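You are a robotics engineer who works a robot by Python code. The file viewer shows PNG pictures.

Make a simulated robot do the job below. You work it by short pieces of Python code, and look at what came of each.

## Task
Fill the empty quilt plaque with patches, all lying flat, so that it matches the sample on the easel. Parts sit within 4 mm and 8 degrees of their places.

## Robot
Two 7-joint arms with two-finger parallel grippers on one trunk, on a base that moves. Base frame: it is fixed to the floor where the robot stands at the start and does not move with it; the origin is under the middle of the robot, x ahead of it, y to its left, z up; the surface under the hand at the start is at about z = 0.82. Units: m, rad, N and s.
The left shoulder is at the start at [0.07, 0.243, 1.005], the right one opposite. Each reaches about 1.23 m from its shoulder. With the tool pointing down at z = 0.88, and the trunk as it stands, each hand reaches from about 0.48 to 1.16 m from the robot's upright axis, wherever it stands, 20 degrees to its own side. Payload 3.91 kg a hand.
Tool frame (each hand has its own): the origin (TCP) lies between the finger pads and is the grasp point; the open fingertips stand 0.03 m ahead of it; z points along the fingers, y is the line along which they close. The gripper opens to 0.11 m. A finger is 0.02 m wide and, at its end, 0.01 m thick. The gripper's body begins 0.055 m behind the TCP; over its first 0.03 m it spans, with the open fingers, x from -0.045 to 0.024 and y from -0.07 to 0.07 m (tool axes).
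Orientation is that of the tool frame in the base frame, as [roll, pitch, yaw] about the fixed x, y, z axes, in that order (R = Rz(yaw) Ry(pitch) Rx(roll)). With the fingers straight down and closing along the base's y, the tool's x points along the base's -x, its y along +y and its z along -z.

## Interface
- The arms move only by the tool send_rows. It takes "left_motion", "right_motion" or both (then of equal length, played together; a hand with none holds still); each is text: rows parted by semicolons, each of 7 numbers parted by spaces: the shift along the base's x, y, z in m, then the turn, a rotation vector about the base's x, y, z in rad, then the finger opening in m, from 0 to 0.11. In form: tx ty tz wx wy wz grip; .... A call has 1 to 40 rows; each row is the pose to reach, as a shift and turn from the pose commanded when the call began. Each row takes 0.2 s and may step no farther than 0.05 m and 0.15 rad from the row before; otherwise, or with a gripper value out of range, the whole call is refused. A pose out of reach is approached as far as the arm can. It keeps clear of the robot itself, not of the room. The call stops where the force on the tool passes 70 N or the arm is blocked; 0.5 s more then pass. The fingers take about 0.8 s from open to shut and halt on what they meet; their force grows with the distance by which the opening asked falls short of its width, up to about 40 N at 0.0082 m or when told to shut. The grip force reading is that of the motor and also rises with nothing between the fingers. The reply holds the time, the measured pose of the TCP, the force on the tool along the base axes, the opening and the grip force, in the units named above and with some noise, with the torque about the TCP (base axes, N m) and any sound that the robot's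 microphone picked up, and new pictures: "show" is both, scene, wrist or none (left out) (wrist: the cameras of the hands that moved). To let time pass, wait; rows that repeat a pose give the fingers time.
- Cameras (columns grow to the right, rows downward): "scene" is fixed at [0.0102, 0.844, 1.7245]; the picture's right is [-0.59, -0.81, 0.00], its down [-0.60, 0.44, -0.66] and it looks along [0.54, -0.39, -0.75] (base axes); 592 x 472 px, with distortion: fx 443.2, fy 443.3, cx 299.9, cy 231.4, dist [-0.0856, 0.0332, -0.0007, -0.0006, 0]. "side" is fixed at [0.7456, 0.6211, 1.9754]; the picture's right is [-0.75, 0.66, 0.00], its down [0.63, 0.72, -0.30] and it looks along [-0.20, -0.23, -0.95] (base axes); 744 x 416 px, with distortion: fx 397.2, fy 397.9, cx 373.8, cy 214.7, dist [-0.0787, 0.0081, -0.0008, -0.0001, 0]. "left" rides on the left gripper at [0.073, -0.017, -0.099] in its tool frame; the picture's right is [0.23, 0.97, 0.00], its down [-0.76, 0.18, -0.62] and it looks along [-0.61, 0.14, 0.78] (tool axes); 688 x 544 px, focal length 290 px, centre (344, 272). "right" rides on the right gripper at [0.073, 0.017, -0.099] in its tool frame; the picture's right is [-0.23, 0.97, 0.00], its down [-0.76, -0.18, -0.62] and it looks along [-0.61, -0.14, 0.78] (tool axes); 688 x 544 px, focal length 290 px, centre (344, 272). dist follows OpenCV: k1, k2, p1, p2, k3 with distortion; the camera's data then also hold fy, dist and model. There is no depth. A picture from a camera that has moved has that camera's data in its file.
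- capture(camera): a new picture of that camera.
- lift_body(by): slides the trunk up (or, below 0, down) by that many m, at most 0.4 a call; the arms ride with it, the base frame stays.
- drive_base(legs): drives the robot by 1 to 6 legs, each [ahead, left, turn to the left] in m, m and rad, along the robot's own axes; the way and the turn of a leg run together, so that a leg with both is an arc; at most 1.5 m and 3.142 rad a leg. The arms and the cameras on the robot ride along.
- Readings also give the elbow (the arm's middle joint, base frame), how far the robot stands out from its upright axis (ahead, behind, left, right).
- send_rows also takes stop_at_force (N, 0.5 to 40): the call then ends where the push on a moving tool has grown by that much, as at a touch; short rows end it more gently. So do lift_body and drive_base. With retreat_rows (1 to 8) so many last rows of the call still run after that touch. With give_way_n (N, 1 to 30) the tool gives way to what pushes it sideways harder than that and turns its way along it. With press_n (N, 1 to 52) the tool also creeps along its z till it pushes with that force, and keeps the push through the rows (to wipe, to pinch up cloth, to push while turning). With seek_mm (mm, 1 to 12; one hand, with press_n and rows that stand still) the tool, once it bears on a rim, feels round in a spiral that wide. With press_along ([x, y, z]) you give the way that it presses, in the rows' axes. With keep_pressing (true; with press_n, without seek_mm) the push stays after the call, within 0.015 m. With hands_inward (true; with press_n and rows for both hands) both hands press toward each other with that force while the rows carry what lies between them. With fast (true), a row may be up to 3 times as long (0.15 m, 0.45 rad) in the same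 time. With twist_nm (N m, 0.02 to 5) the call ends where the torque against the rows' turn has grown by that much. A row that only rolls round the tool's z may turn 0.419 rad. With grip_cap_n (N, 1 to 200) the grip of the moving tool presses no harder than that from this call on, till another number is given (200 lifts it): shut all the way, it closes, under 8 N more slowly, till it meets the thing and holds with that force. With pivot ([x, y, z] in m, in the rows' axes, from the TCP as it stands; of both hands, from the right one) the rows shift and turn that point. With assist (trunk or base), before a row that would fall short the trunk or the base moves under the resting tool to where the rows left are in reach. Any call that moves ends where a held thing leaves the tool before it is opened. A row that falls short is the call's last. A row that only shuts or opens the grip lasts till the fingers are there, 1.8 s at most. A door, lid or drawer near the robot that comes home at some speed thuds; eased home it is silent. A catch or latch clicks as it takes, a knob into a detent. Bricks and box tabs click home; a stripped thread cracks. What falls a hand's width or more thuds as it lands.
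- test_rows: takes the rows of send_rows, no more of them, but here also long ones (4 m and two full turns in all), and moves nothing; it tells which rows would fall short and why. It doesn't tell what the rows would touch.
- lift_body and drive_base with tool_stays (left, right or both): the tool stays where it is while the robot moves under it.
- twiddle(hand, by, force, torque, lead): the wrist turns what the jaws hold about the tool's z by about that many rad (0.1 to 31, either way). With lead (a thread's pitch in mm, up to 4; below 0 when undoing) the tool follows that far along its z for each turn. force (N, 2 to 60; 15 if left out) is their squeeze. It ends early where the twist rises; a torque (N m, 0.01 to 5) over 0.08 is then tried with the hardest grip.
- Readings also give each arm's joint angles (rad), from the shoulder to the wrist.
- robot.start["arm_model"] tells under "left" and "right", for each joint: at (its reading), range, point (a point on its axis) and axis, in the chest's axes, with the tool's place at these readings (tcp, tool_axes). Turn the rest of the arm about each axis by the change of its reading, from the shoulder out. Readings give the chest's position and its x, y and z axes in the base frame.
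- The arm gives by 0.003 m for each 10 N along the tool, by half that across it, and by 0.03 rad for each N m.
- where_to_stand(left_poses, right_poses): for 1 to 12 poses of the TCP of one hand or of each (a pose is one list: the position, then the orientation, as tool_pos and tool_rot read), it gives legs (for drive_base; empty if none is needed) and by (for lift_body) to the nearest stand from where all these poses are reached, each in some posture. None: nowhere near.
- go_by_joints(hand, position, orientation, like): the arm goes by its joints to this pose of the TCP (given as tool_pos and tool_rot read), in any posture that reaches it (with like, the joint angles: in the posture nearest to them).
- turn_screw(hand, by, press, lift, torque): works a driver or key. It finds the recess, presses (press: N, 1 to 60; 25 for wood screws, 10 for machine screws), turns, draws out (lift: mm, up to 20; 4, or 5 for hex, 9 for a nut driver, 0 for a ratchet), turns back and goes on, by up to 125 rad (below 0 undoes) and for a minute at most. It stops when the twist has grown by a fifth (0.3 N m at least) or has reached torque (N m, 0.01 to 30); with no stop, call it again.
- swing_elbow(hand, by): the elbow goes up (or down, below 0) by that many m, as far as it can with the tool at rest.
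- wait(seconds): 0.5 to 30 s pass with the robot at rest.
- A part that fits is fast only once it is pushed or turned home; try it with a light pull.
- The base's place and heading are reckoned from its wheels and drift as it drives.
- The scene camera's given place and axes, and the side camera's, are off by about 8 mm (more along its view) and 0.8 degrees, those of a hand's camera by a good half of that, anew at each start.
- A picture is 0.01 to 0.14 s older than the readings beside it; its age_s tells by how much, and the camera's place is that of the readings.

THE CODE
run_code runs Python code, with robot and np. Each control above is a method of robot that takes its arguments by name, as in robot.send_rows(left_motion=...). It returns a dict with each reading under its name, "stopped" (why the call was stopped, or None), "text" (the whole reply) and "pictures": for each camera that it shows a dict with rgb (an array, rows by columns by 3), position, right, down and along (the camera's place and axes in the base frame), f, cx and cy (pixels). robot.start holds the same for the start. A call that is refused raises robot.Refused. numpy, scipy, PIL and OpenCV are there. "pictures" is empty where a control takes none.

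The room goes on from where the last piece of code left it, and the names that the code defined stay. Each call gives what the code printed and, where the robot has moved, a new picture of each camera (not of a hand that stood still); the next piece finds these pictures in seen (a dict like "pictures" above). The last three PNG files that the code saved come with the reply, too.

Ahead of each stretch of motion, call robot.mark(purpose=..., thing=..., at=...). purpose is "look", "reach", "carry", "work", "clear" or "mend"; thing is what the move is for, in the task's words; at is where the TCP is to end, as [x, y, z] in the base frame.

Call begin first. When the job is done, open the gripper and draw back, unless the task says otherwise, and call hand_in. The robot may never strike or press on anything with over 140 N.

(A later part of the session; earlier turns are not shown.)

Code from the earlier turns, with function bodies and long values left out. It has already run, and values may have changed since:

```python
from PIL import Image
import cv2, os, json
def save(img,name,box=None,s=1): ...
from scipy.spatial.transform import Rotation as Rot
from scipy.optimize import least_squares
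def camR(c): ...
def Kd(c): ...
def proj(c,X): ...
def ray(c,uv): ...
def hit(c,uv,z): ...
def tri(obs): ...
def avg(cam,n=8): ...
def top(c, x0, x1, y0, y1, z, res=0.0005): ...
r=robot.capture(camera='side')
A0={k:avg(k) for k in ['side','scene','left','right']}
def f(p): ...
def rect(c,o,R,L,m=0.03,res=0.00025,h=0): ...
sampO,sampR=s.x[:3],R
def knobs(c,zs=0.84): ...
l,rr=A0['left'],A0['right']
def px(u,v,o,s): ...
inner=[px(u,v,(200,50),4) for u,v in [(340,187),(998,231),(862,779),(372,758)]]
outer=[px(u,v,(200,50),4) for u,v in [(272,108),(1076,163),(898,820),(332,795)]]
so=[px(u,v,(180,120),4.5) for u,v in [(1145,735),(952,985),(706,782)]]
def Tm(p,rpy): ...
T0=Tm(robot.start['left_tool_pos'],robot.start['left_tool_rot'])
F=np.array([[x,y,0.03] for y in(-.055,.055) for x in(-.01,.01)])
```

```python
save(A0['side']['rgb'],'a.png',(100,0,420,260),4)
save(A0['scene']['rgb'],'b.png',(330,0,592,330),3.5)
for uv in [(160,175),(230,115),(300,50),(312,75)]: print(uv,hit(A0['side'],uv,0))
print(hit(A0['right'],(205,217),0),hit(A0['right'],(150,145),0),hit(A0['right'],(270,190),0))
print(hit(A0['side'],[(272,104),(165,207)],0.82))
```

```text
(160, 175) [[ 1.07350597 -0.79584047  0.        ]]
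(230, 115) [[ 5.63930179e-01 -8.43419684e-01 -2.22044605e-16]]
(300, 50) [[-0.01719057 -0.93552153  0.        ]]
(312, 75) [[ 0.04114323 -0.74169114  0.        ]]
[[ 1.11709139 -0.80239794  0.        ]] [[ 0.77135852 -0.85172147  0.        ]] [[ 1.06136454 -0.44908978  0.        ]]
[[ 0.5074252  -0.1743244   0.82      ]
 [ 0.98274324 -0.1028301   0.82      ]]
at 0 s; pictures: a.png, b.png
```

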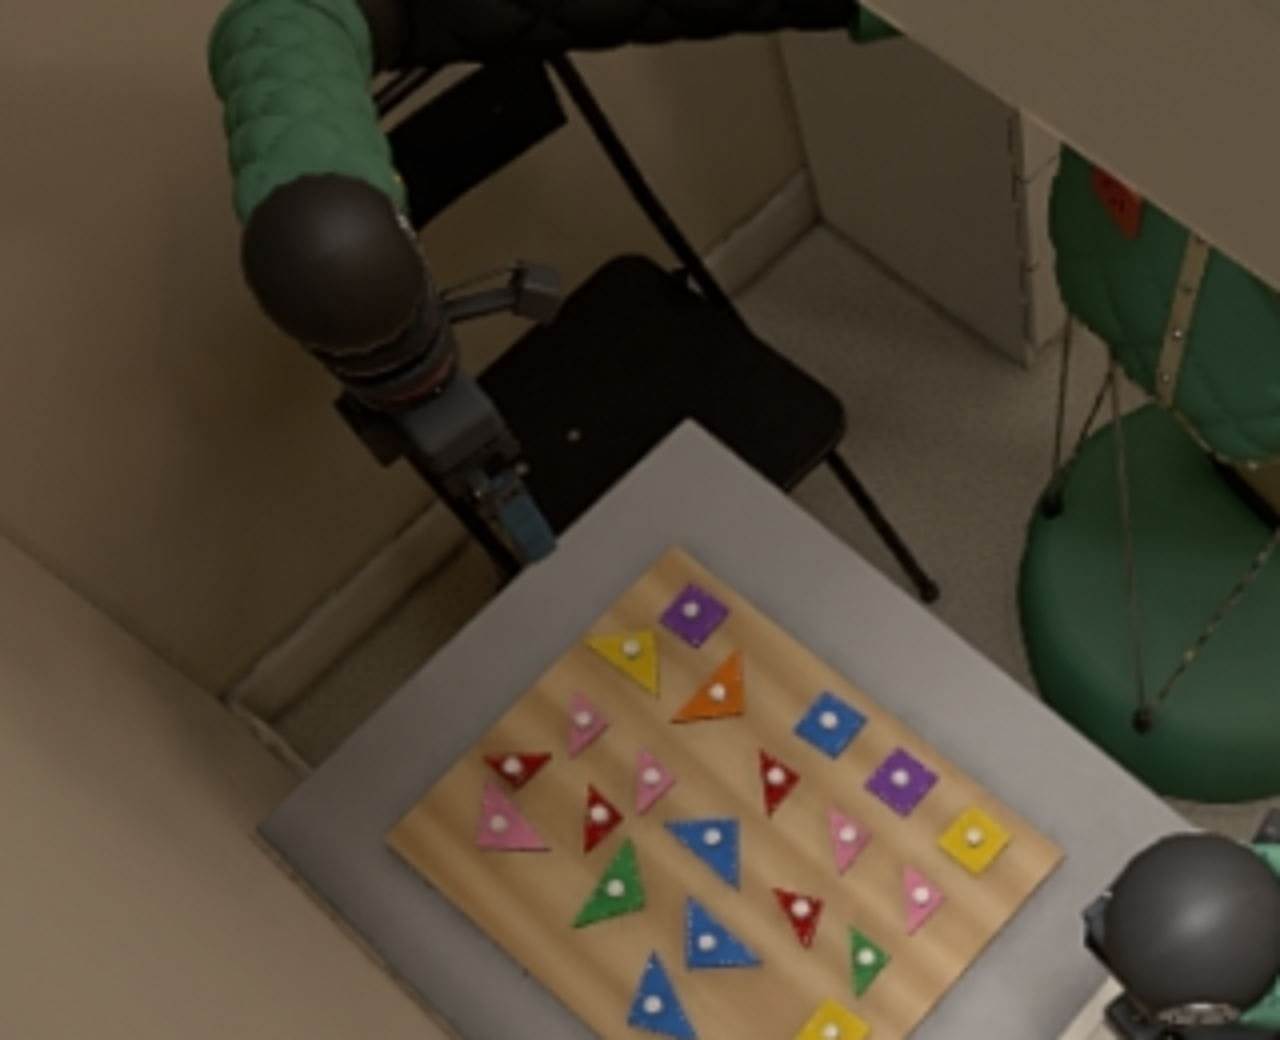

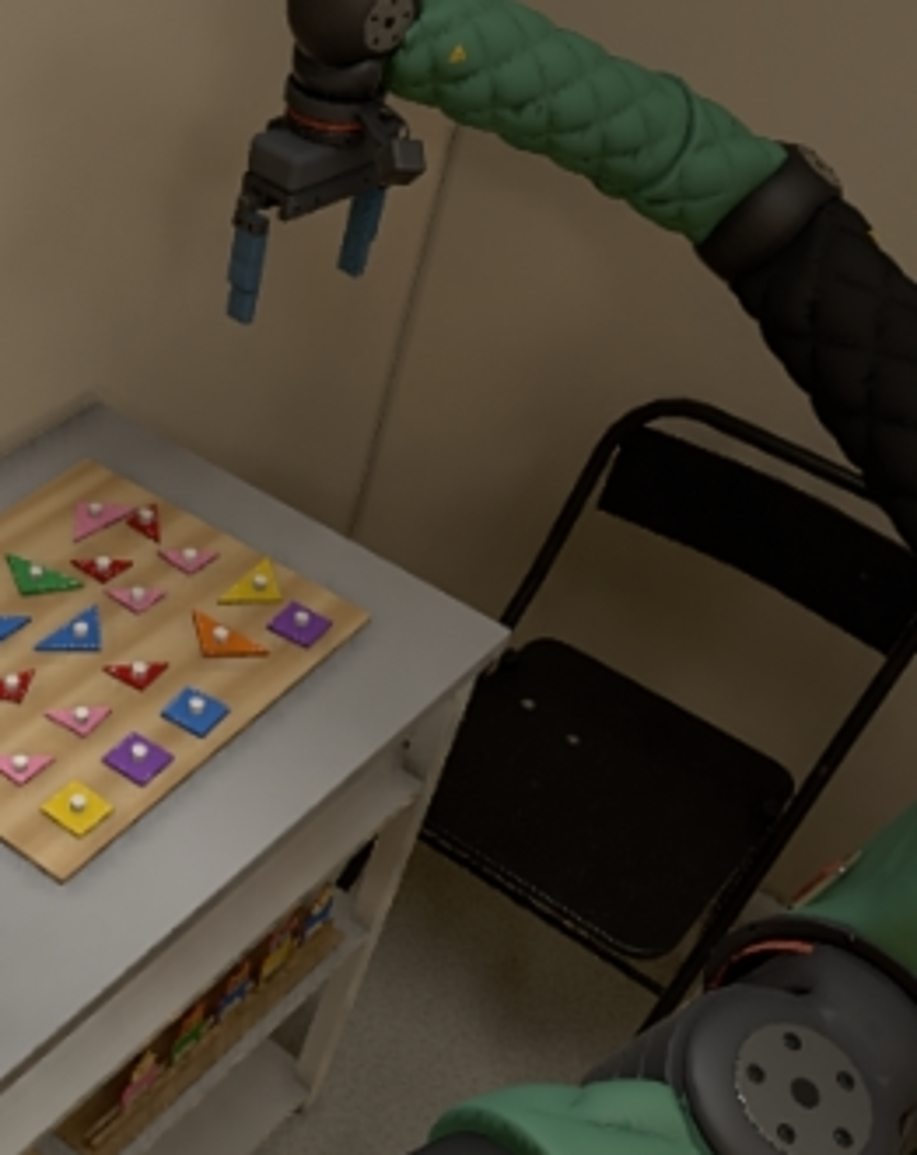

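```python
print(tri([(A0['scene'],(180,250.3)),(A0['side'],(458,325.6))]))
print(tri([(A0['scene'],(56.5,330.5)),(A0['side'],(550.6,403.6))]))
print(hit(l,[(530,141),(478,259)],0.825))
print(sampO+sampR@np.array([-0.045,-0.055,0.015]))
def rowstr(R): return '; '.join(' '.join('%.5f'%v for v in r) for r in R)
p0=np.array(robot.start['left_tool_pos'])
def tst(L):
    R=[[*(np.array(p[:3])-p0),0,0,p[3],0.03] for p in L]
    try:
        t=robot.test_rows(left_motion=rowstr(R)); print(t['text'])
    except Exception as e: print('ref',e)
tst([(0.575,0.275,0.95,0),(0.575,0.275,0.865,0),(0.6,0.45,0.9,0),(0.71,0.62,0.865,0),(0.56,0.6,0.865,0),(0.56,0.6,0.865,1.5),(0.56,0.6,0.865,-1.5),(0.7,0.2,0.9,-1.5),(0.7,0.2,0.9,1.5)])
print(robot.test_rows(right_motion='0 -0.3 0 0 0 0 0.11'))
```

```text
(array([0.58398052, 0.71755604, 1.06400469]), [array([-3.4,  0.7]), array([-1.4, -2.8])])
(array([0.54981428, 0.96995225, 1.06470254]), [array([-4.6,  0.7]), array([-2.2, -3. ])])
[[0.55706833 0.72233829 0.825     ]
 [0.72386854 0.74878683 0.825     ]]
[0.59356828 0.72875035 1.03474646]
every row is in reach
{'stopped': None, 'text': 'every row is in reach', 'every row is in reach': '', 'pictures': {}}
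at 0 s; pictures: scene, side
```

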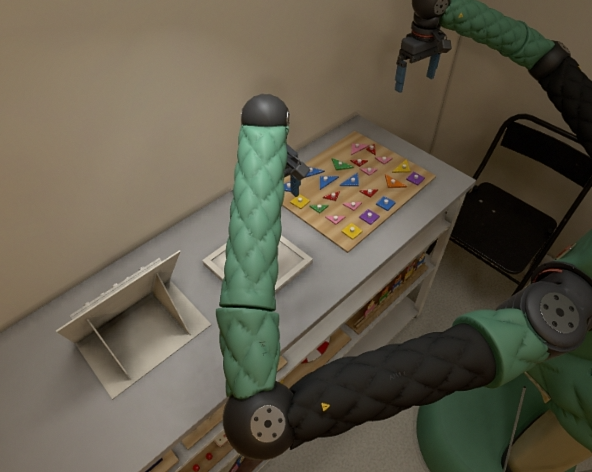

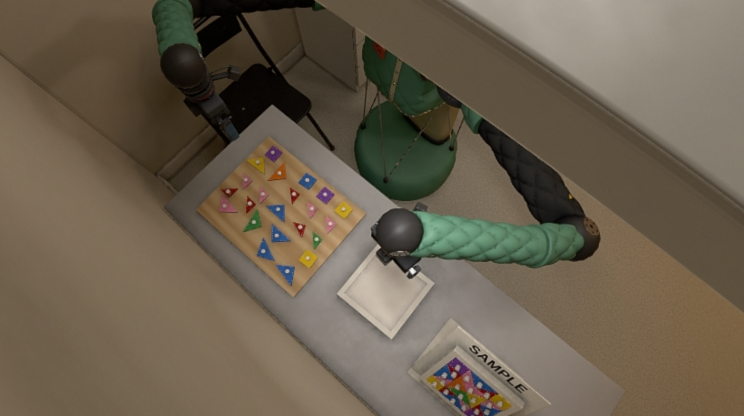

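```python
RD=np.diag([-1.,1,-1])
def Rz(a): return Rot.from_rotvec([0,0,a]).as_matrix()
def wrap(a): return (a+np.pi)%(2*np.pi)-np.pi
Cm=np.eye(4); Cm[:3,:3]=camR(l).T; Cm[:3,3]=l['position']
LOG=[]
def record(r,tag):
    T=Tm(r['left_tool_pos'],r['left_tool_rot'])
    c=r['pictures'].get('left') or robot.capture(camera='left')['pictures']['left']
    e=dict(tag=tag,T=T,c=c,w=r['left_width'],gf=r['left_gripper_force'],F=np.array(r['left_force']),q=np.array(r['left_joint angles']),el=np.array(r['left_elbow']),t=r['time_s'],stopped=r['stopped'],text=r['text'])
    LOG.append(e); return e
cur=record(robot.start,'start')
def yawof(T): 
    M=T[:3,:3]@RD.T; return np.arctan2(M[1,0]-M[0,1],M[0,0]+M[1,1])
def sm(t): t=np.clip(t,0,1); return t*t*(3-2*t)
def show(e):
    T=e['T']; tilt=Rot.from_matrix(T[:3,:3]@(Rz(yawof(T))@RD).T).as_rotvec()
    print(len(LOG)-1,e['tag'],'p',T[:3,3].round(4),'yaw %.2f'%np.degrees(yawof(T)),'tilt',np.degrees(tilt[:2]).round(2),'w',e['w'],'gf',e['gf'],'F',e['F'],'q',e['q'].round(2),'el',e['el'].round(2),'t',e['t'],e['stopped'])
n=11
d=np.array([0.575,0.275,0.96])-p0
R=[];RR=[]
for i in range(1,n+1):
    s=sm(i/n); R.append([*(d*s),0,0,0,0.11+(0.032-0.11)*s]); RR.append([0,-0.3*s,0,0,0,0,0.11])
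robot.mark(purpose='reach',thing='yellow square patch',at=[0.575,0.275,0.96])
r=robot.send_rows(left_motion=rowstr(R),right_motion=rowstr(RR),show='wrist')
print(r['text']); cur=record(r,'app0'); show(cur)
```

```text
time_s: 3.7
left_tool_pos: [0.5736, 0.2758, 0.9613]
left_tool_rot: [-3.14, 0.0, -3.139]
left_force: [-0.8, 0.7, 0.3]
left_torque: [0.0, -0.02, -0.01]
left_width: 0.0317
left_gripper_force: 0.0
left_joint angles: [1.724, 1.108, -1.405, 2.248, 1.81, -1.759, 1.169]
left_elbow: [0.3408, 0.7097, 1.0547]
right_tool_pos: [0.6976, -0.3245, 1.1441]
right_tool_rot: [-3.138, 0.0, 3.141]
right_force: [0.4, -0.4, 0.2]
right_torque: [-0.01, -0.01, 0.02]
right_width: 0.1101
right_gripper_force: 0.1
right_joint angles: [2.091, 0.967, -1.602, 1.794, -1.189, 1.883, -2.258]
right_elbow: [0.365, -0.6644, 1.1741]
left joints allow a turn about the tool's z of: [4.189, -1.745]
right joints allow a turn about the tool's z of: [5.411, -0.698]
trunk travel left (down, up): [-0.45, 0.49]
robot x, y, heading: [-0.0015, -0.0007, -0.001]
stands out: [0.763, 0.27, 0.793, 0.751]
chest position: [0.0079, 0.0016, 1.006]
chest axes: [[1.0, 0.0, -0.008], [0.0, 1.0, -0.0001], [0.008, 0.0001, 1.0]]
1 app0 p [0.5736 0.2758 0.9613] yaw 0.15 tilt [-0.09 -0.  ] w 0.0317 gf 0.0 F [-0.8  0.7  0.3] q [ 1.72  1.11 -1.4   2.25  1.81 -1.76  1.17] el [0.34 0.71 1.05] t 3.7 None
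at 4 s; pictures: scene, right, left, side
```

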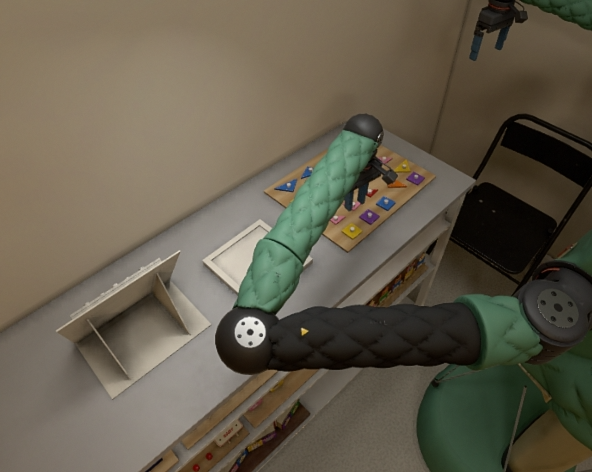

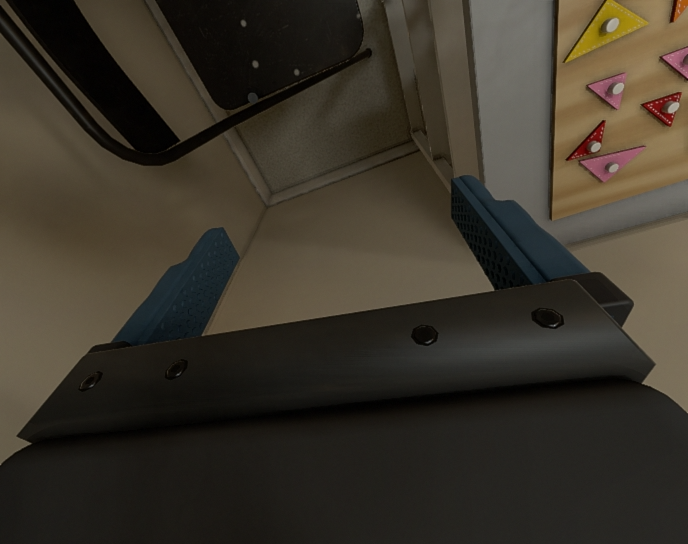

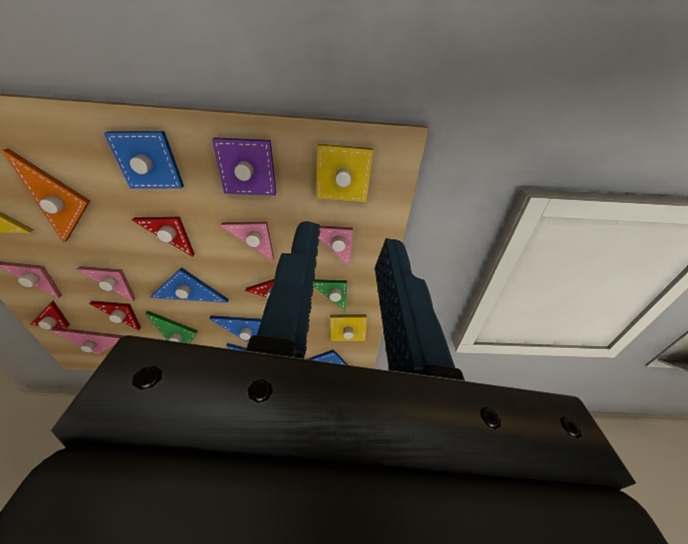

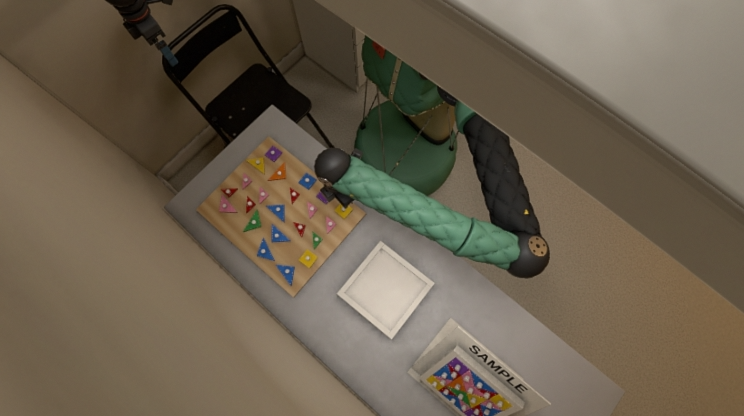

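```python
def mount(e):
    C=np.eye(4); C[:3,:3]=camR(e['c']).T; C[:3,3]=e['c']['position']; return np.linalg.inv(e['T'])@C
for e in LOG: M=mount(e); print(M[:3,3].round(4),Rot.from_matrix(M[:3,:3]).as_rotvec().round(4))
c2=robot.capture(camera='left')['pictures']['left']
print(np.abs(c2['rgb'].astype(int)-cur['c']['rgb']).mean(),c2['position'],cur['c']['position'],c2['along'],cur['c']['along'])
cur['c']=avg('left',6); LOG[0]['c']=A0['left']
save(cur['c']['rgb'],'a.png',(270,130,430,300),7)
save(LOG[0]['c']['rgb'],'b.png',(190,190,270,270),10)
save(LOG[0]['c']['rgb'],'c.png',(425,235,505,315),10)
```

```text
[ 0.0733 -0.0138 -0.0982] [-0.5653 -0.4514  1.2885]
[ 0.0719 -0.0165 -0.0985] [-0.5681 -0.4493  1.2875]
13.638575688269494 [0.5017 0.2593 1.0598] [0.5017 0.2593 1.0598] [ 0.6063  0.1429 -0.7823] [ 0.6063  0.1429 -0.7823]
at 4 s; pictures: a.png, b.png, c.png
```

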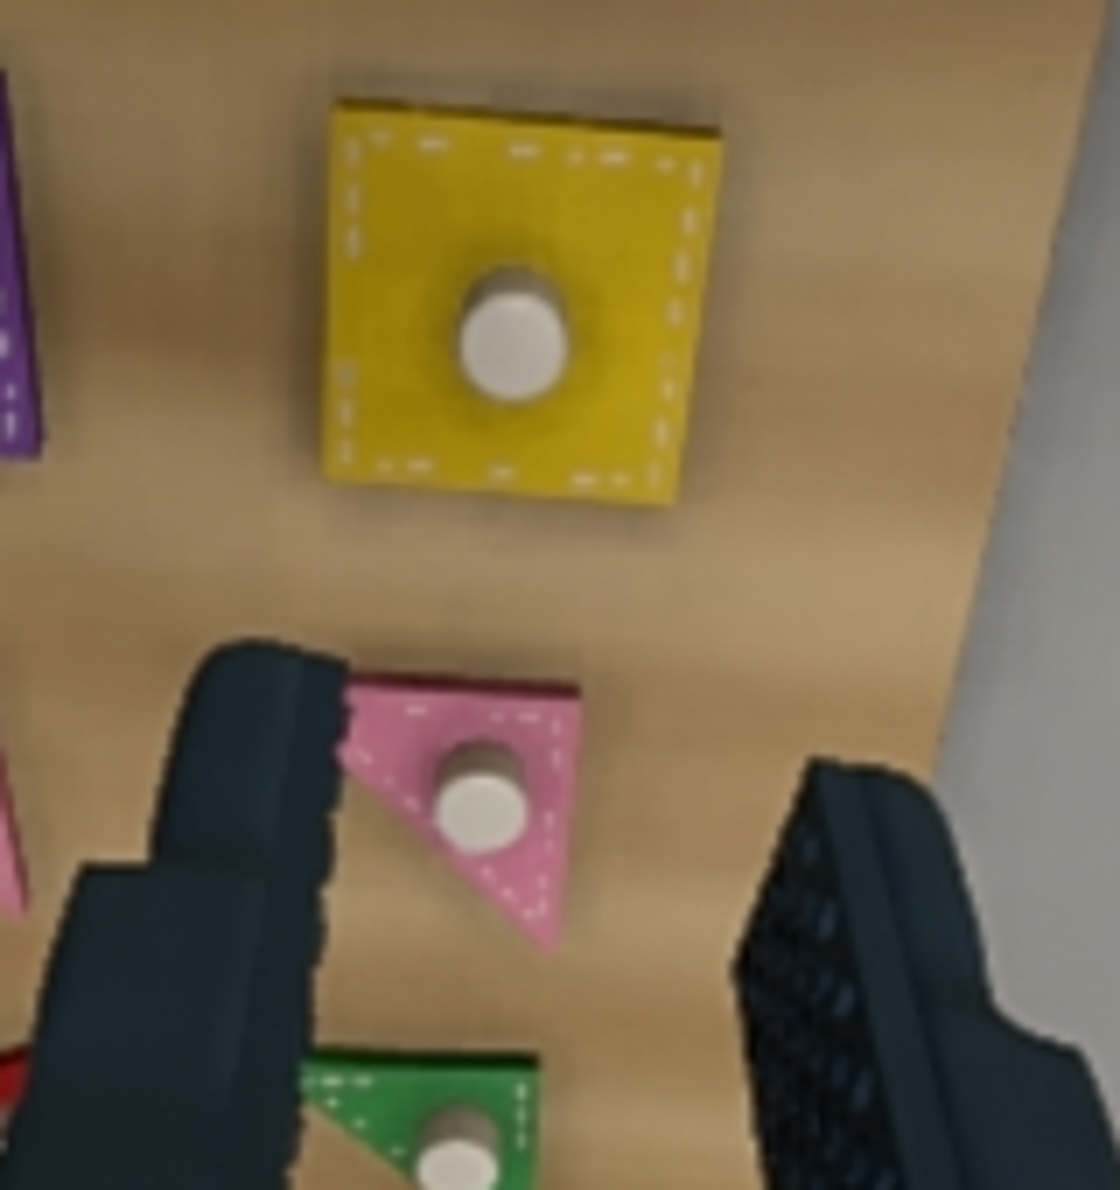

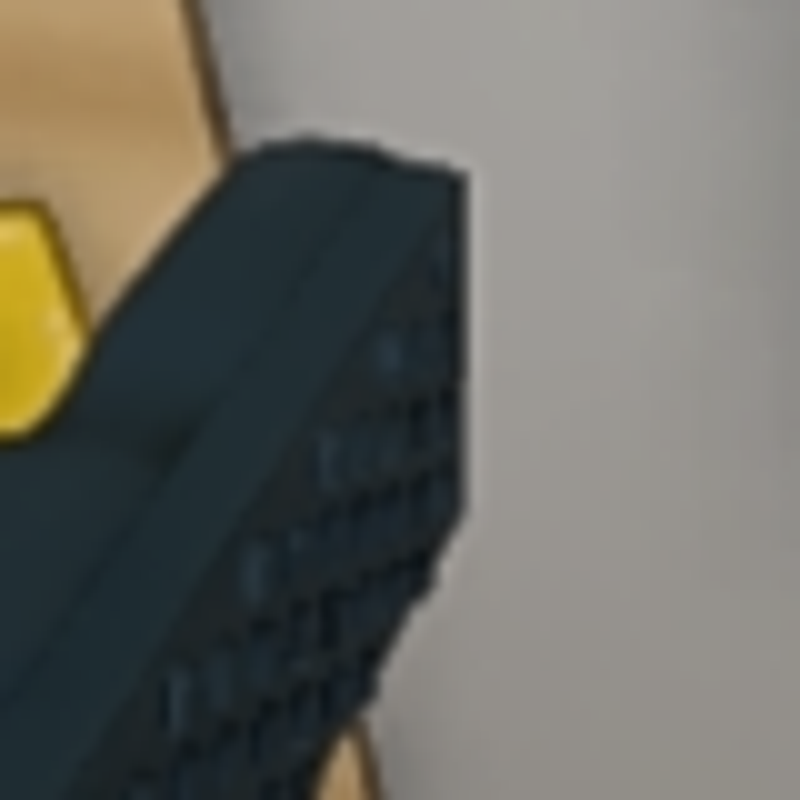

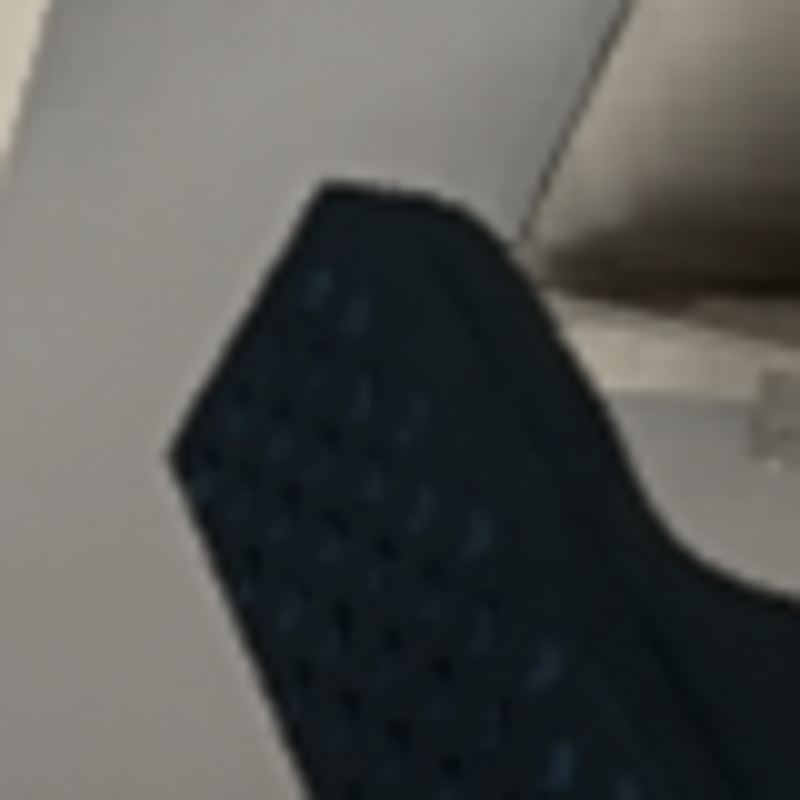

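```python
from scipy.ndimage import map_coordinates, gaussian_filter1d
FOC=290.5
def cam(C,rgb=None): return dict(position=C[:3,3].copy(),right=C[:3,0].copy(),down=C[:3,1].copy(),along=C[:3,2].copy(),f=FOC,cx=343.5,cy=271.5,rgb=rgb)
def Cof(c):
    C=np.eye(4); C[:3,:3]=Rot.from_matrix(camR(c).T).as_matrix(); C[:3,3]=c['position']; return C
def v2T(v):
    T=np.eye(4); T[:3,:3]=Rot.from_rotvec(v[3:6]).as_matrix(); T[:3,3]=v[:3]; return T
def T2v(T): return np.r_[T[:3,3],Rot.from_matrix(T[:3,:3]).as_rotvec()]
def pj(C,X):
    Y=(np.asarray(X,float)-C[:3,3])@C[:3,:3]
    return np.stack([FOC*Y[...,0]/Y[...,2]+343.5,FOC*Y[...,1]/Y[...,2]+271.5],-1)
def bp(C,uv,z):
    uv=np.asarray(uv,float); v=np.stack([(uv[...,0]-343.5)/FOC,(uv[...,1]-271.5)/FOC,np.ones(uv.shape[:-1])],-1)@C[:3,:3].T
    return C[:3,3]+v*((z-C[2,3])/v[...,2])[...,None]
# finger corners: (sx, sy, width, pixel)
FO=[(1,-1,.1098,(236.25,206.85)),(-1,-1,.1098,(236.25,240.85)),(1,1,.1098,(457.05,252.55)),(-1,1,.1098,(441.35,280.15)),
    (1,-1,.0317,(319.3,224.1)),(1,1,.0317,(385.9,237.9)),(-1,1,.0317,(374.3,267.9))]
M0=mount(LOG[1]); M0[:3,:3]=Rot.from_matrix(M0[:3,:3]).as_matrix()
def ff(p):
    M=M0@v2T(p[:6])
    res=[(pj(M,[sx*p[6],sy*(w/2+p[7]),0.03])-uv) for sx,sy,w,uv in FO]
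    return np.r_[np.ravel(res)/0.4,p[3:6]/0.008,(p[6]-0.01)/0.001,p[7]/0.001]
s=least_squares(ff,np.r_[np.zeros(6),0.01,0]); M1=M0@v2T(s.x[:6]); print(s.x.round(4),s.fun.round(1)); print(M1[:3,3])
print([ (e['T']@M1)[:3,3].round(4) for e in LOG])
ca,cb=[cam(e['T']@M1) for e in LOG]
for a,b in [((106.2,58.2),(343,179)),((22,51.6),(243,172)),((130.5,128.1),(338.3,245.3)),((57.1,122.8),(252,240)),((150.6,184.2),(335,296.5)),((180.3,228.2),(348,335)),((19.3,180.9),(182,293))]:
    print(tri([(ca,a),(cb,b)]))
print(r['pictures']['right']['position']-robot.start['pictures']['right']['position'],np.array(r['right_tool_pos'])-robot.start['right_tool_pos'])
```

```text
[-0.0031 -0.0096 -0.0023  0.001   0.0014 -0.0036  0.0096  0.001 ] [ 0.4  0.  -0.3  0.6  0.6  0.4 -0.4  0.2 -0.1 -0.1 -0.4 -0.1  0.2 -1.
  0.1  0.2 -0.4 -0.4  1. ]
[ 0.0799451  -0.02152675 -0.09422364]
[array([0.5104, 0.4849, 1.1786]), array([0.4937, 0.2542, 1.0556])]
(array([0.57359494, 0.27236709, 0.84170759]), [array([ 0.1, -0.7]), array([-0.4,  0.8])])
(array([0.58561691, 0.19928643, 0.84286694]), [array([ 0.3, -1. ]), array([-0.6,  1.2])])
(array([0.6326488 , 0.28202594, 0.84177526]), [array([ 0.4, -0.9]), array([-0.6,  1. ])])
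(array([0.64514489, 0.20783688, 0.84133884]), [array([ 0.5, -0.8]), array([-0.6,  1. ])])
(array([0.69332754, 0.29246567, 0.84201423]), [array([ 0.5, -0.7]), array([-0.5,  0.8])])
(array([0.74890182, 0.320023  , 0.84152719]), [array([ 0.4, -0.5]), array([-0.4,  0.6])])
(array([0.72490691, 0.14217131, 0.8418654 ]), [array([ 0.8, -0.6]), array([-0.8,  0.8])])
[-0.0009 -0.3014 -0.0006] [-0.0014 -0.3008  0.0012]
at 4 s; pictures: none, as the robot has not moved
```

```python
D=np.radians
PC={ # name: type, x,y,theta
'Ys1':['S',.5736,.2724,8],'Ps1':['S',.5856,.1993,8],'Bs':['S',.596,.126,8],'Ps2':['S',.620,-.025,8],'Ys2':['S',.749,.320,8],
'pk1':['s',.6326,.282,143],'pk2':['s',.645,.208,145],'rd1':['s',.656,.134,145],'pk3':['s',.73,.069,143],'pk4':['s',.742,-.005,143],
'rd2':['s',.779,.067,143],'rd3':['s',.708,.231,172],'rd4':['s',.808,-.011,48],'gs':['s',.6933,.2925,143],
'bl1':['B',.819,.312,178],'bl2':['B',.838,.217,-12],'bl3':['B',.778,.205,8],'bl4':['B',.725,.142,188],'gr':['B',.806,.125,112],
'pkB':['B',.844,.02,3],'or':['B',.648,.047,100],'yl':['B',.677,-.031,192]}
PC={k:dict(t=v[0],x=v[1],y=v[2],th=D(v[3]),where='tray') for k,v in PC.items()}
G=dict(S=0.0205,sh=0.0092,sl=0.013,Bh=0.0133,Bl=0.019,r=0.0058,hk=0.011,zk=0.842,zr=0.838,Li=0.0855,Lo=0.1008,px=0.643,py=0.539,pth=D(9.8),zf=0.832)
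def edges(t,g):
    if t=='S': return np.arange(4)*np.pi/2,np.full(4,g['S'])
    return np.array([np.pi/4,np.pi,-np.pi/4]),np.array([g[t+'l'],g[t+'h'],g[t+'l']])
def verts(an,d):
    n=np.c_[np.cos(an),np.sin(an)]; k=len(an)
    return np.array([np.linalg.solve(n[[i-1,i]],d[[i-1,i]]) for i in range(k)])  # edge i from V[i] to V[i+1]
def R2(a): return np.array([[np.cos(a),-np.sin(a)],[np.sin(a),np.cos(a)]])
def poly(p,g=None):
    g=g or G
    return verts(*edges(p['t'],g))@R2(p['th']).T+[p['x'],p['y']]
def samp(im,uv):
    return np.stack([map_coordinates(im[...,k],[uv[...,1],uv[...,0]],order=1,mode='nearest') for k in range(im.shape[2])],-1)
def prep(e):
    if 'im' not in e:
        im=e['c']['rgb'].astype(np.float32); e['im']=cv2.resize(im,None,fx=3,fy=3,interpolation=cv2.INTER_CUBIC)
    return e['im']
def S3(e,uv): return samp(prep(e),(uv+0.5)*3-0.5)
def gripmask(w,M):
    m=np.zeros((544,688),np.uint8)
    cv2.fillPoly(m,[np.array([(0,470),(48,432),(120,332),(578,390),(640,484),(688,520),(688,544),(0,544)],np.int32)],1)
    for sy in(-1,1):
        for (z0,z1,th,hx) in[(0.031,0.0,0.012,0.0105),(0.008,-0.06,0.017,0.0115),(-0.045,-0.07,0.03,0.013)]:
            B=np.array([[x,sy*(w/2+y),z] for x in(-hx,hx) for y in(0,th) for z in(z0,z1)])
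            cv2.fillConvexPoly(m,cv2.convexHull(pj(M,B).round().astype(np.int32)),1)
    m=cv2.dilate(m,np.ones((5,5),np.uint8)); m[:4]=1;m[-4:]=1;m[:,:4]=1;m[:,-4:]=1
    return m
def vis(m,uv):
    u=np.clip(np.round(uv[...,0]).astype(int),0,687); v=np.clip(np.round(uv[...,1]).astype(int),0,543)
    return m[v,u]==0
def peak(g,ss):
    i=np.argmax(g,1); ok=(i>0)&(i<g.shape[1]-1); i=np.clip(i,1,g.shape[1]-2); k=np.arange(len(g))
    a,b,c=g[k,i-1],g[k,i],g[k,i+1]; den=a-2*b+c; den[np.abs(den)<1e-9]=-1e-9
    return ss[i]+np.clip(0.5*(a-c)/den,-1,1)*(ss[1]-ss[0]),b,ok
def findknob(e,C,x,y,z,m,w=3.0,r=None):
    r=r or G['r']; a=np.arange(36)*np.pi/18
    c0=pj(C,[x,y,z]); P=pj(C,np.c_[x+r*np.cos(a),y+r*np.sin(a),np.full(36,z)])
    n=P-c0; n/=np.linalg.norm(n,axis=1)[:,None]
    ss=np.arange(-w-1,w+1.01,0.25); I=S3(e,P[:,None]+ss[None,:,None]*n[:,None]).min(2)
    top=np.median(S3(e,c0+0.4*(P-c0)).min(1))
    g=-gaussian_filter1d(I,1.5,axis=1,order=1,mode='nearest')*4
    # first fall from the white top
    fall=np.maximum.accumulate((gaussian_filter1d(I,1,axis=1)<0.70*top)&(ss>-w),1); fall=np.roll(fall,3,1); fall[:,:3]=False
    g=np.where(fall,np.minimum(g,0),g)
    s,b,ok=peak(g,ss); Q=P+s[:,None]*n
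    ok&=(b>0.05*top)&vis(m,Q)&(np.abs(s)<w)
    return Q[ok]
def findedge(e,C,A,B,nrm,m,w,mode,col=None,step=2.0,trim=0.12):
    a,b=pj(C,A),pj(C,B); Lp=np.linalg.norm(b-a)
    if not np.isfinite(Lp) or Lp>1500: return np.zeros((0,2))
    k=int(np.clip(Lp/step,4,40)); t=np.linspace(trim,1-trim,k)
    X=A+t[:,None]*(B-A); P=pj(C,X); tg=(b-a)/Lp; n=np.array([tg[1],-tg[0]])
    if (pj(C,X[k//2]+1e-3*nrm)-P[k//2])@n<0: n=-n
    ss=np.arange(-w-0.5,w+0.51,0.25)
    I=np.mean([S3(e,P[:,None]+ss[None,:,None]*n+o*tg) for o in(-1,0,1)],0)
    if mode=='rim': f=-I.mean(2); thr=2.0
    else: f=np.linalg.norm(I-col,axis=2); thr=5.0
    g=gaussian_filter1d(f,1.5,axis=1,order=1,mode='nearest')*4
    if mode!='rim':
        # drop places beyond which the face colour comes back (stitches)
        back=np.minimum.accumulate(f[:,::-1],1)[:,::-1]; back=np.concatenate([back[:,4:],np.repeat(back[:,-1:],4,1)],1)
        g=np.where(back<14,g*0.1,g)
    g=g*np.exp(-0.5*(ss/(1.2*w))**2)
    s,bb,ok=peak(g,ss); Q=P+s[:,None]*n
    ok&=(bb>thr)&vis(m,Q)
    return Q[ok]
def ztop(p,g): return g['zk'] if p['where']=='tray' else g['zf']+g['hk']
def facecol(e,C,p,z,m):
    V=poly(p); c=np.array([p['x'],p['y']]); Q=[]
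    for i in range(len(V)):
        for t in np.linspace(0,1,9):
            q=V[i]+t*(V[(i+1)%len(V)]-V[i])
            for s_ in(0.65,0.8,0.9):
                if np.linalg.norm((q-c)*s_)>0.010: Q.append([*(c+(q-c)*s_),z])
    uv=pj(C,np.array(Q)); uv=uv[vis(m,uv)]
    return np.median(S3(e,uv),0) if len(uv)>8 else None
def knobmask(C,plist,m):
    m=m.copy(); a=np.arange(12)*np.pi/6
    for p,zk in plist:
        B=np.array([[p['x']+0.0068*np.cos(t),p['y']+0.0068*np.sin(t),z] for t in a for z in(zk,zk-G['hk'])])
        uv=pj(C,B)
        if np.abs(uv).max()<1500 and ((B-C[:3,3])@C[:3,2]).min()>0.02: cv2.fillConvexPoly(m,cv2.convexHull(uv.round().astype(np.int32)),1)
    return m
def obs_piece(e,C,p,zk,m,mk,w):
    o={}
    if (np.array([p['x'],p['y'],zk])-C[:3,3])@C[:3,2]<0.05: return o
    q=findknob(e,C,p['x'],p['y'],zk,m,w)
    if len(q)>=12: o['k']=q
    z=zk-G['hk']; col=facecol(e,C,p,z,mk)
    if col is None: return o
    V=poly(p); an,_=edges(p['t'],G)
    for i in range(len(V)):
        q=findedge(e,C,np.r_[V[i],z],np.r_[V[(i+1)%len(V)],z],np.array([np.cos(an[i]+p['th']),np.sin(an[i]+p['th']),0]),mk,w,'pc',col)
        if len(q)>=4: o[i]=q
    return o
def scale(C,X): return FOC/np.linalg.norm(X-C[:3,3],axis=-1)
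def res_piece(C,p,zk,o,g):
    out=[]; an,d=edges(p['t'],g); c=np.array([p['x'],p['y']])
    for k,q in o.items():
        if k=='k': X=bp(C,q,zk); out.append((np.linalg.norm(X[:,:2]-c,axis=1)-g['r'])*scale(C,X))
        else:
            X=bp(C,q,zk-g['hk']); a=an[k]+p['th']; out.append(((X[:,:2]-c)@[np.cos(a),np.sin(a)]-d[k])*scale(C,X))
    return np.concatenate(out) if out else np.zeros(0)
def obs_rim(e,C,m,w):
    o={}
    for nm,sg in(('Li',-1),('Lo',1)):
        an=np.arange(4)*np.pi/2; V=verts(an,np.full(4,G[nm]))@R2(G['pth']).T+[G['px'],G['py']]
        for i in range(4):
            A,B=np.r_[V[i],G['zr']],np.r_[V[(i+1)%4],G['zr']]
            if min((A-C[:3,3])@C[:3,2],(B-C[:3,3])@C[:3,2])<0.02: continue
            a=an[i]+G['pth']; q=findedge(e,C,A,B,sg*np.array([np.cos(a),np.sin(a),0]),m,w,'rim',step=4,trim=0.04)
            if len(q)>=4: o[(nm,i)]=q
    return o
def res_rim(C,o,g):
    out=[]
    for (nm,i),q in o.items():
        X=bp(C,q,g['zr']); a=i*np.pi/2+g['pth']; out.append(((X[:,:2]-[g['px'],g['py']])@[np.cos(a),np.sin(a)]-g[nm])*scale(C,X))
    return np.concatenate(out) if out else np.zeros(0)
def draw(e,C,name,box=None,s=3,pcs=None,pts=None,extra=()):
    im=cv2.resize(e['c']['rgb'],None,fx=s,fy=s,interpolation=cv2.INTER_CUBIC)
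    def ln(X,col):
        if ((X-C[:3,3])@C[:3,2]).min()>0.02: cv2.polylines(im,[(((pj(C,X)+.5)*s-.5)*16).round().astype(np.int32)],True,col,1,cv2.LINE_AA,4)
    a=np.arange(24)*np.pi/12
    for p,zk in ([(p,ztop(p,G)) for p in PC.values() if p['where']!='hand'] if pcs is None else pcs)+list(extra):
        V=poly(p); ln(np.c_[V,np.full(len(V),zk-G['hk'])],(0,255,255)); ln(np.c_[p['x']+G['r']*np.cos(a),p['y']+G['r']*np.sin(a),np.full(24,zk)],(0,255,0))
    for nm in('Li','Lo'):
        V=verts(np.arange(4)*np.pi/2,np.full(4,G[nm]))@R2(G['pth']).T+[G['px'],G['py']]; ln(np.c_[V,np.full(4,G['zr'])],(0,255,255))
    if pts is not None:
        for q in pts: cv2.circle(im,tuple((((q+.5)*s-.5)*16).round().astype(int)),16,(255,0,0),-1,cv2.LINE_AA,4)
    if box: im=im[int(box[1]*s):int(box[3]*s),int(box[0]*s):int(box[2]*s)]
    Image.fromarray(im).save(name)
MT=M1.copy()
for e in LOG: e['C']=e['T']@MT
draw(LOG[0],LOG[0]['C'],'a.png',(0,0,500,300),3); draw(LOG[1],LOG[1]['C'],'b.png',(0,100,688,400),2.5)
```

```text
at 4 s; pictures: a.png, b.png
```

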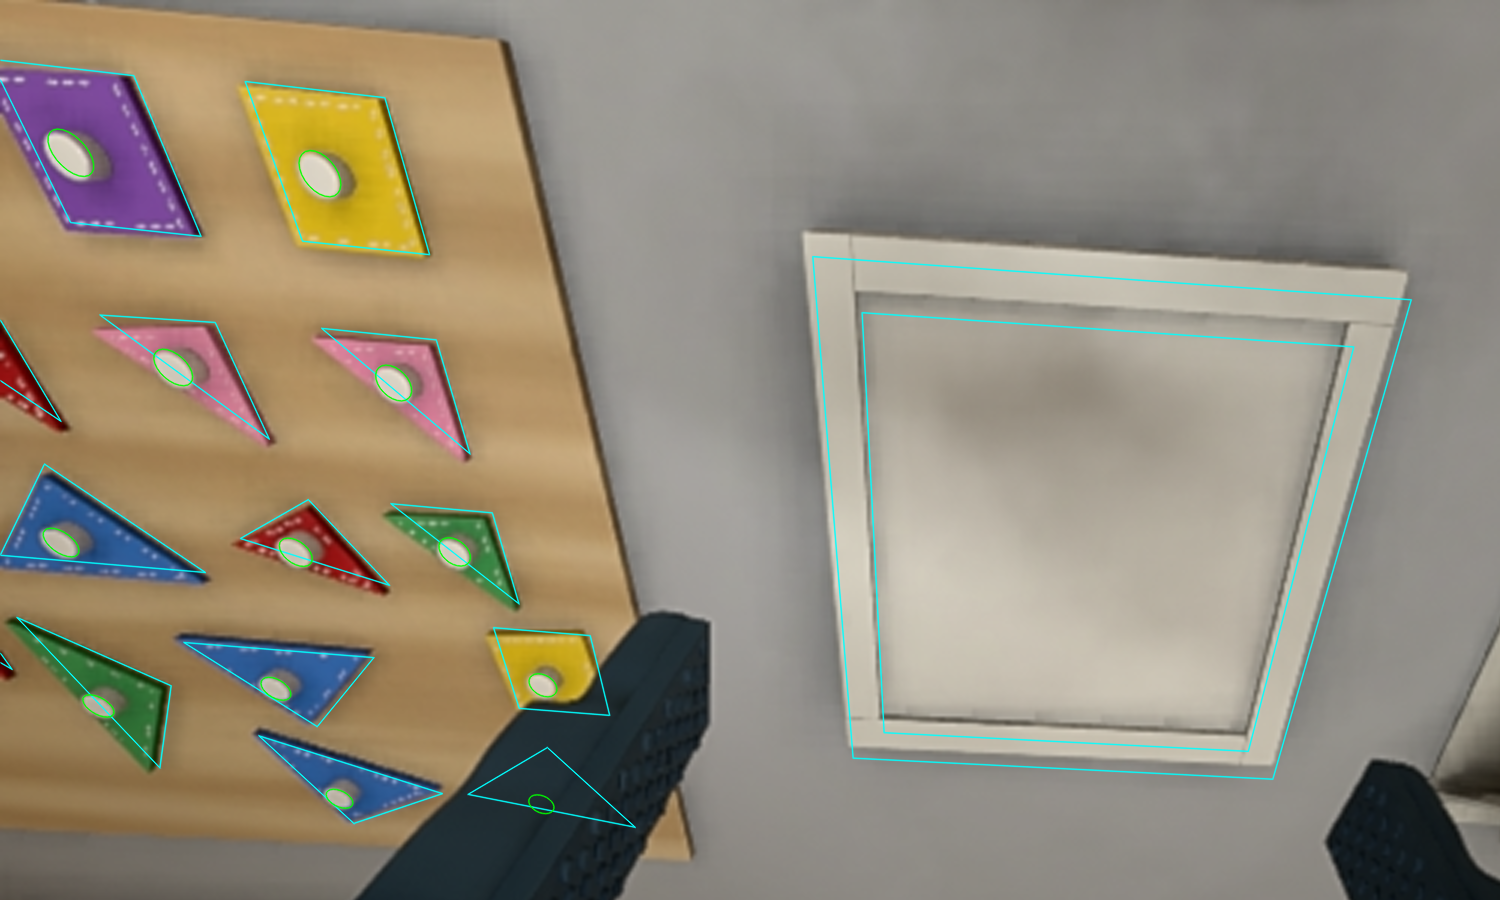

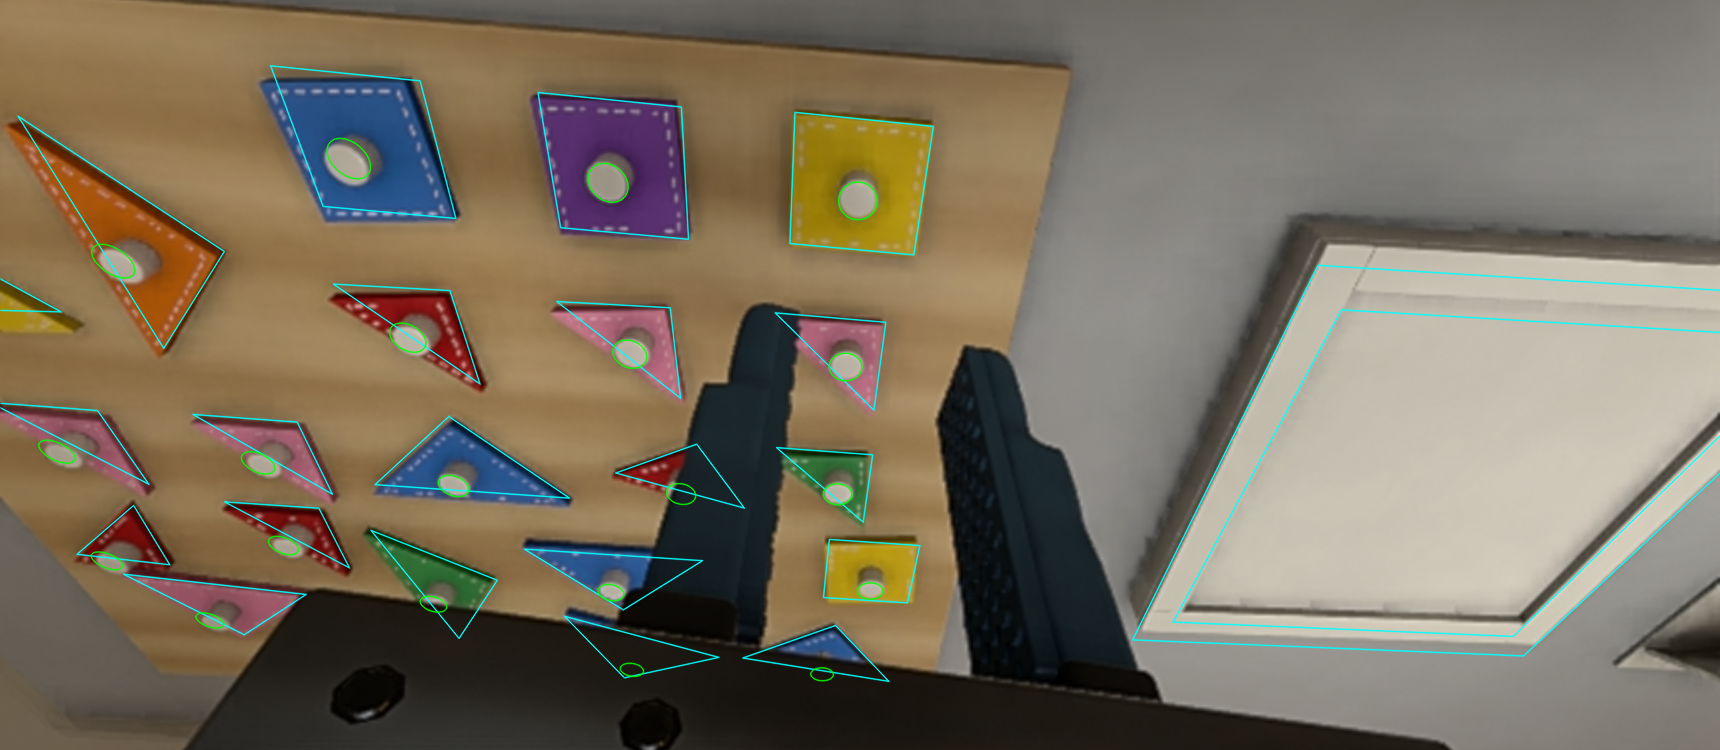

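```python
import time, copy
def gn(x,blocks,it=6,verbose=False):
    # blocks: (idx, fun, robust scale or None)
    x=x.copy(); n=len(x)
    for _ in range(it):
        H=np.zeros((n,n)); b=np.zeros(n)
        for idx,f,rs in blocks:
            idx=np.asarray(idx); v=x[idx]; r0=f(v)
            if len(r0)==0: continue
            J=np.empty((len(r0),len(idx)))
            for j in range(len(idx)):
                u=v.copy(); u[j]+=1e-6; J[:,j]=(f(u)-r0)/1e-6
            w=np.ones(len(r0)) if rs is None else 1/(1+(r0/rs)**2)
            H[np.ix_(idx,idx)]+=J.T@(J*w[:,None]); b[idx]+=J.T@(w*r0)
        dx=-np.linalg.solve(H+1e-3*np.eye(n),b); x+=dx
        if np.abs(dx).max()<5e-6: break
    return x,np.linalg.inv(H+1e-3*np.eye(n))
SIG=0.6  # px per point (points are correlated)
GK=['S','sh','sl','Bh','Bl','r','hk','zk','zr','Li','Lo','px','py','pth','zf']
INST={k:p for k,p in PC.items()}   # fixed instances seen in views
def observe(e,w,names=None,rim=True):
    C=e['C']; m=gripmask(e['w'],MT)
    if e.get('held') is not None: m=heldmask(e,m)
    L=[(k,INST[k]) for k in (names if names is not None else e['names'])]
    mk=knobmask(C,[(p,ztop(p,G)) for k,p in L],m)
    e['obs']={}
    for k,p in L:
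        X=np.array([p['x'],p['y'],ztop(p,G)])
        if np.linalg.norm(X-C[:3,3])>0.62: continue
        o=obs_piece(e,C,p,ztop(p,G),m,mk,w)
        if o: e['obs'][k]=o
    e['rim']=obs_rim(e,C,mk,w) if rim else {}
def ba(views,it=5,sp=0.001,sr=0.003):
    global MT
    names=sorted({k for e in views for k in e['obs']})
    x=np.r_[np.zeros(6),0.0096,0.001,[G[k] for k in GK]]; ig={k:8+i for i,k in enumerate(GK)}; ip={}
    for k in names: ip[k]=len(x); x=np.r_[x,INST[k]['x'],INST[k]['y'],INST[k]['th']]
    iv=[]
    for e in views: iv.append(len(x)); x=np.r_[x,np.zeros(6)]
    B=[]; Mb=MT.copy(); x0=x.copy()
    def fing(v):
        M=Mb@v2T(v[:6]); return np.r_[np.ravel([(pj(M,[sx*v[6],sy*(w/2+v[7]),0.03])-uv) for sx,sy,w,uv in FO])/0.5,(v[6]-0.01)/0.001,v[7]/0.001,T2v(np.linalg.inv(M0)@M)[3:]/0.01]
    B.append((list(range(8)),fing,None))
    B.append((list(range(8,8+len(GK))),lambda v:(v-x0[8:8+len(GK)])/0.01,None))
    for k in names: B.append((list(range(ip[k],ip[k]+3)),lambda v,k=k:(v-x0[ip[k]:ip[k]+3])/[.003,.003,.1],None))
    for e,i0 in zip(views,iv):
        ci=list(range(i0,i0+6)); Cb=e['C'].copy()
        def pri(v,e=e,Cb=Cb):
            T=Cb@v2T(v[:6])@np.linalg.inv(Mb@v2T(v[6:])); Tr=e.get('Tb',e['T'])
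            return np.r_[(T[:3,3]-Tr[:3,3])/sp,Rot.from_matrix(T[:3,:3]@Tr[:3,:3].T).as_rotvec()/sr]
        B.append((ci+list(range(6)),pri,None))
        for k,o in e['obs'].items():
            p=INST[k]; gk=(['S'] if p['t']=='S' else [p['t']+'h',p['t']+'l'])+['r','hk','zk' if p['where']=='tray' else 'zf']
            def f(v,o=o,p=p,gk=gk,Cb=Cb):
                g=dict(G); g.update(zip(gk,v[9:])); q=dict(p,x=v[6],y=v[7],th=v[8])
                return res_piece(Cb@v2T(v[:6]),q,ztop(q,g),o,g)/SIG
            B.append((ci+list(range(ip[k],ip[k]+3))+[ig[a] for a in gk],f,0.8))
        if e['rim']:
            gk=['zr','Li','Lo','px','py','pth']
            def f(v,o=e['rim'],gk=gk,Cb=Cb):
                g=dict(G); g.update(zip(gk,v[6:])); return res_rim(Cb@v2T(v[:6]),o,g)/SIG
            B.append((ci+[ig[a] for a in gk],f,0.8))
    x,cov=gn(x,B,it); sd=np.sqrt(np.diag(cov))
    MT=Mb@v2T(x[:6])
    for k in GK: G[k]=x[ig[k]]
    for k in names: INST[k].update(x=x[ip[k]],y=x[ip[k]+1],th=x[ip[k]+2])
    for e,i0 in zip(views,iv): e['C']=e['C']@v2T(x[i0:i0+6])
    return {k:sd[ig[k]] for k in GK},x[6:8]
def report(views):
    print('mount',MT[:3,3].round(4),T2v(np.linalg.inv(M0)@MT)[3:].round(4)); print({k:round(float(v),5) for k,v in G.items()})
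    for e in views:
        rs=np.concatenate([res_piece(e['C'],INST[k],ztop(INST[k],G),o,G) for k,o in e['obs'].items()]+[np.zeros(0)]); rr_=res_rim(e['C'],e['rim'],G)
        T=e['C']@np.linalg.inv(MT); T2=Cof(e['c'])@np.linalg.inv(M0)
        print(e['tag'],len(rs),'%.2f'%(np.median(np.abs(rs)) if len(rs) else 0),len(rr_),'%.2f'%(np.median(np.abs(rr_)) if len(rr_) else 0),'vs tool',((T[:3,3]-e['T'][:3,3])*1e3).round(1),(Rot.from_matrix(T[:3,:3]@e['T'][:3,:3].T).as_rotvec()*1e3).round(1),'vs cam',((T[:3,3]-T2[:3,3])*1e3).round(1),(Rot.from_matrix(T[:3,:3]@T2[:3,:3].T).as_rotvec()*1e3).round(1))
def allpts(e): 
    L=[q for o in e['obs'].values() for q in o.values()]+list(e['rim'].values()); return np.concatenate(L) if L else None
G.update(px=0.636,py=0.5375,Li=0.0852,Lo=0.1007)
for e in LOG: e['names']=list(PC)
t0=time.time()
for w in (4,3,2.5,2):
    for e in LOG: observe(e,w)
    sd,fw=ba(LOG,6)
report(LOG); print(time.time()-t0,{k:round(v*1e3,2) for k,v in sd.items()})
draw(LOG[0],LOG[0]['C'],'a.png',(0,0,500,300),3,pts=allpts(LOG[0])); draw(LOG[1],LOG[1]['C'],'b.png',(0,100,688,400),2.5,pts=allpts(LOG[1]))
```

```text
mount [ 0.0794 -0.0218 -0.0944] [ 0.0045  0.0039 -0.0022]
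{'S': 0.02078, 'sh': 0.01207, 'sl': 0.01206, 'Bh': 0.01728, 'Bl': 0.0172, 'r': 0.00591, 'hk': 0.00861, 'zk': 0.84104, 'zr': 0.84036, 'Li': 0.08427, 'Lo': 0.09975, 'px': 0.63386, 'py': 0.5354, 'pth': 0.17722, 'zf': 0.832}
start 1118 0.07 295 0.07 vs tool [-0.1  0.6 -0.5] [-1.9  0.5 -0.5] vs cam [ 1.2 -1.7 -0.2] [0.9 0.2 1.3]
app0 1691 0.09 252 0.09 vs tool [ 0.3 -0.9  0.5] [ 2.7 -0.1 -0.4] vs cam [ 0.3 -0.9  0.5] [ 2.7 -0.1 -0.4]
8.876294374465942 {'S': np.float64(0.06), 'sh': np.float64(0.1), 'sl': np.float64(0.07), 'Bh': np.float64(0.11), 'Bl': np.float64(0.09), 'r': np.float64(0.03), 'hk': np.float64(0.06), 'zk': np.float64(1.13), 'zr': np.float64(1.14), 'Li': np.float64(0.25), 'Lo': np.float64(0.29), 'px': np.float64(0.81), 'py': np.float64(0.88), 'pth': np.float64(2.22), 'zf': np.float64(10.0)}
at 4 s; pictures: a.png, b.png
```

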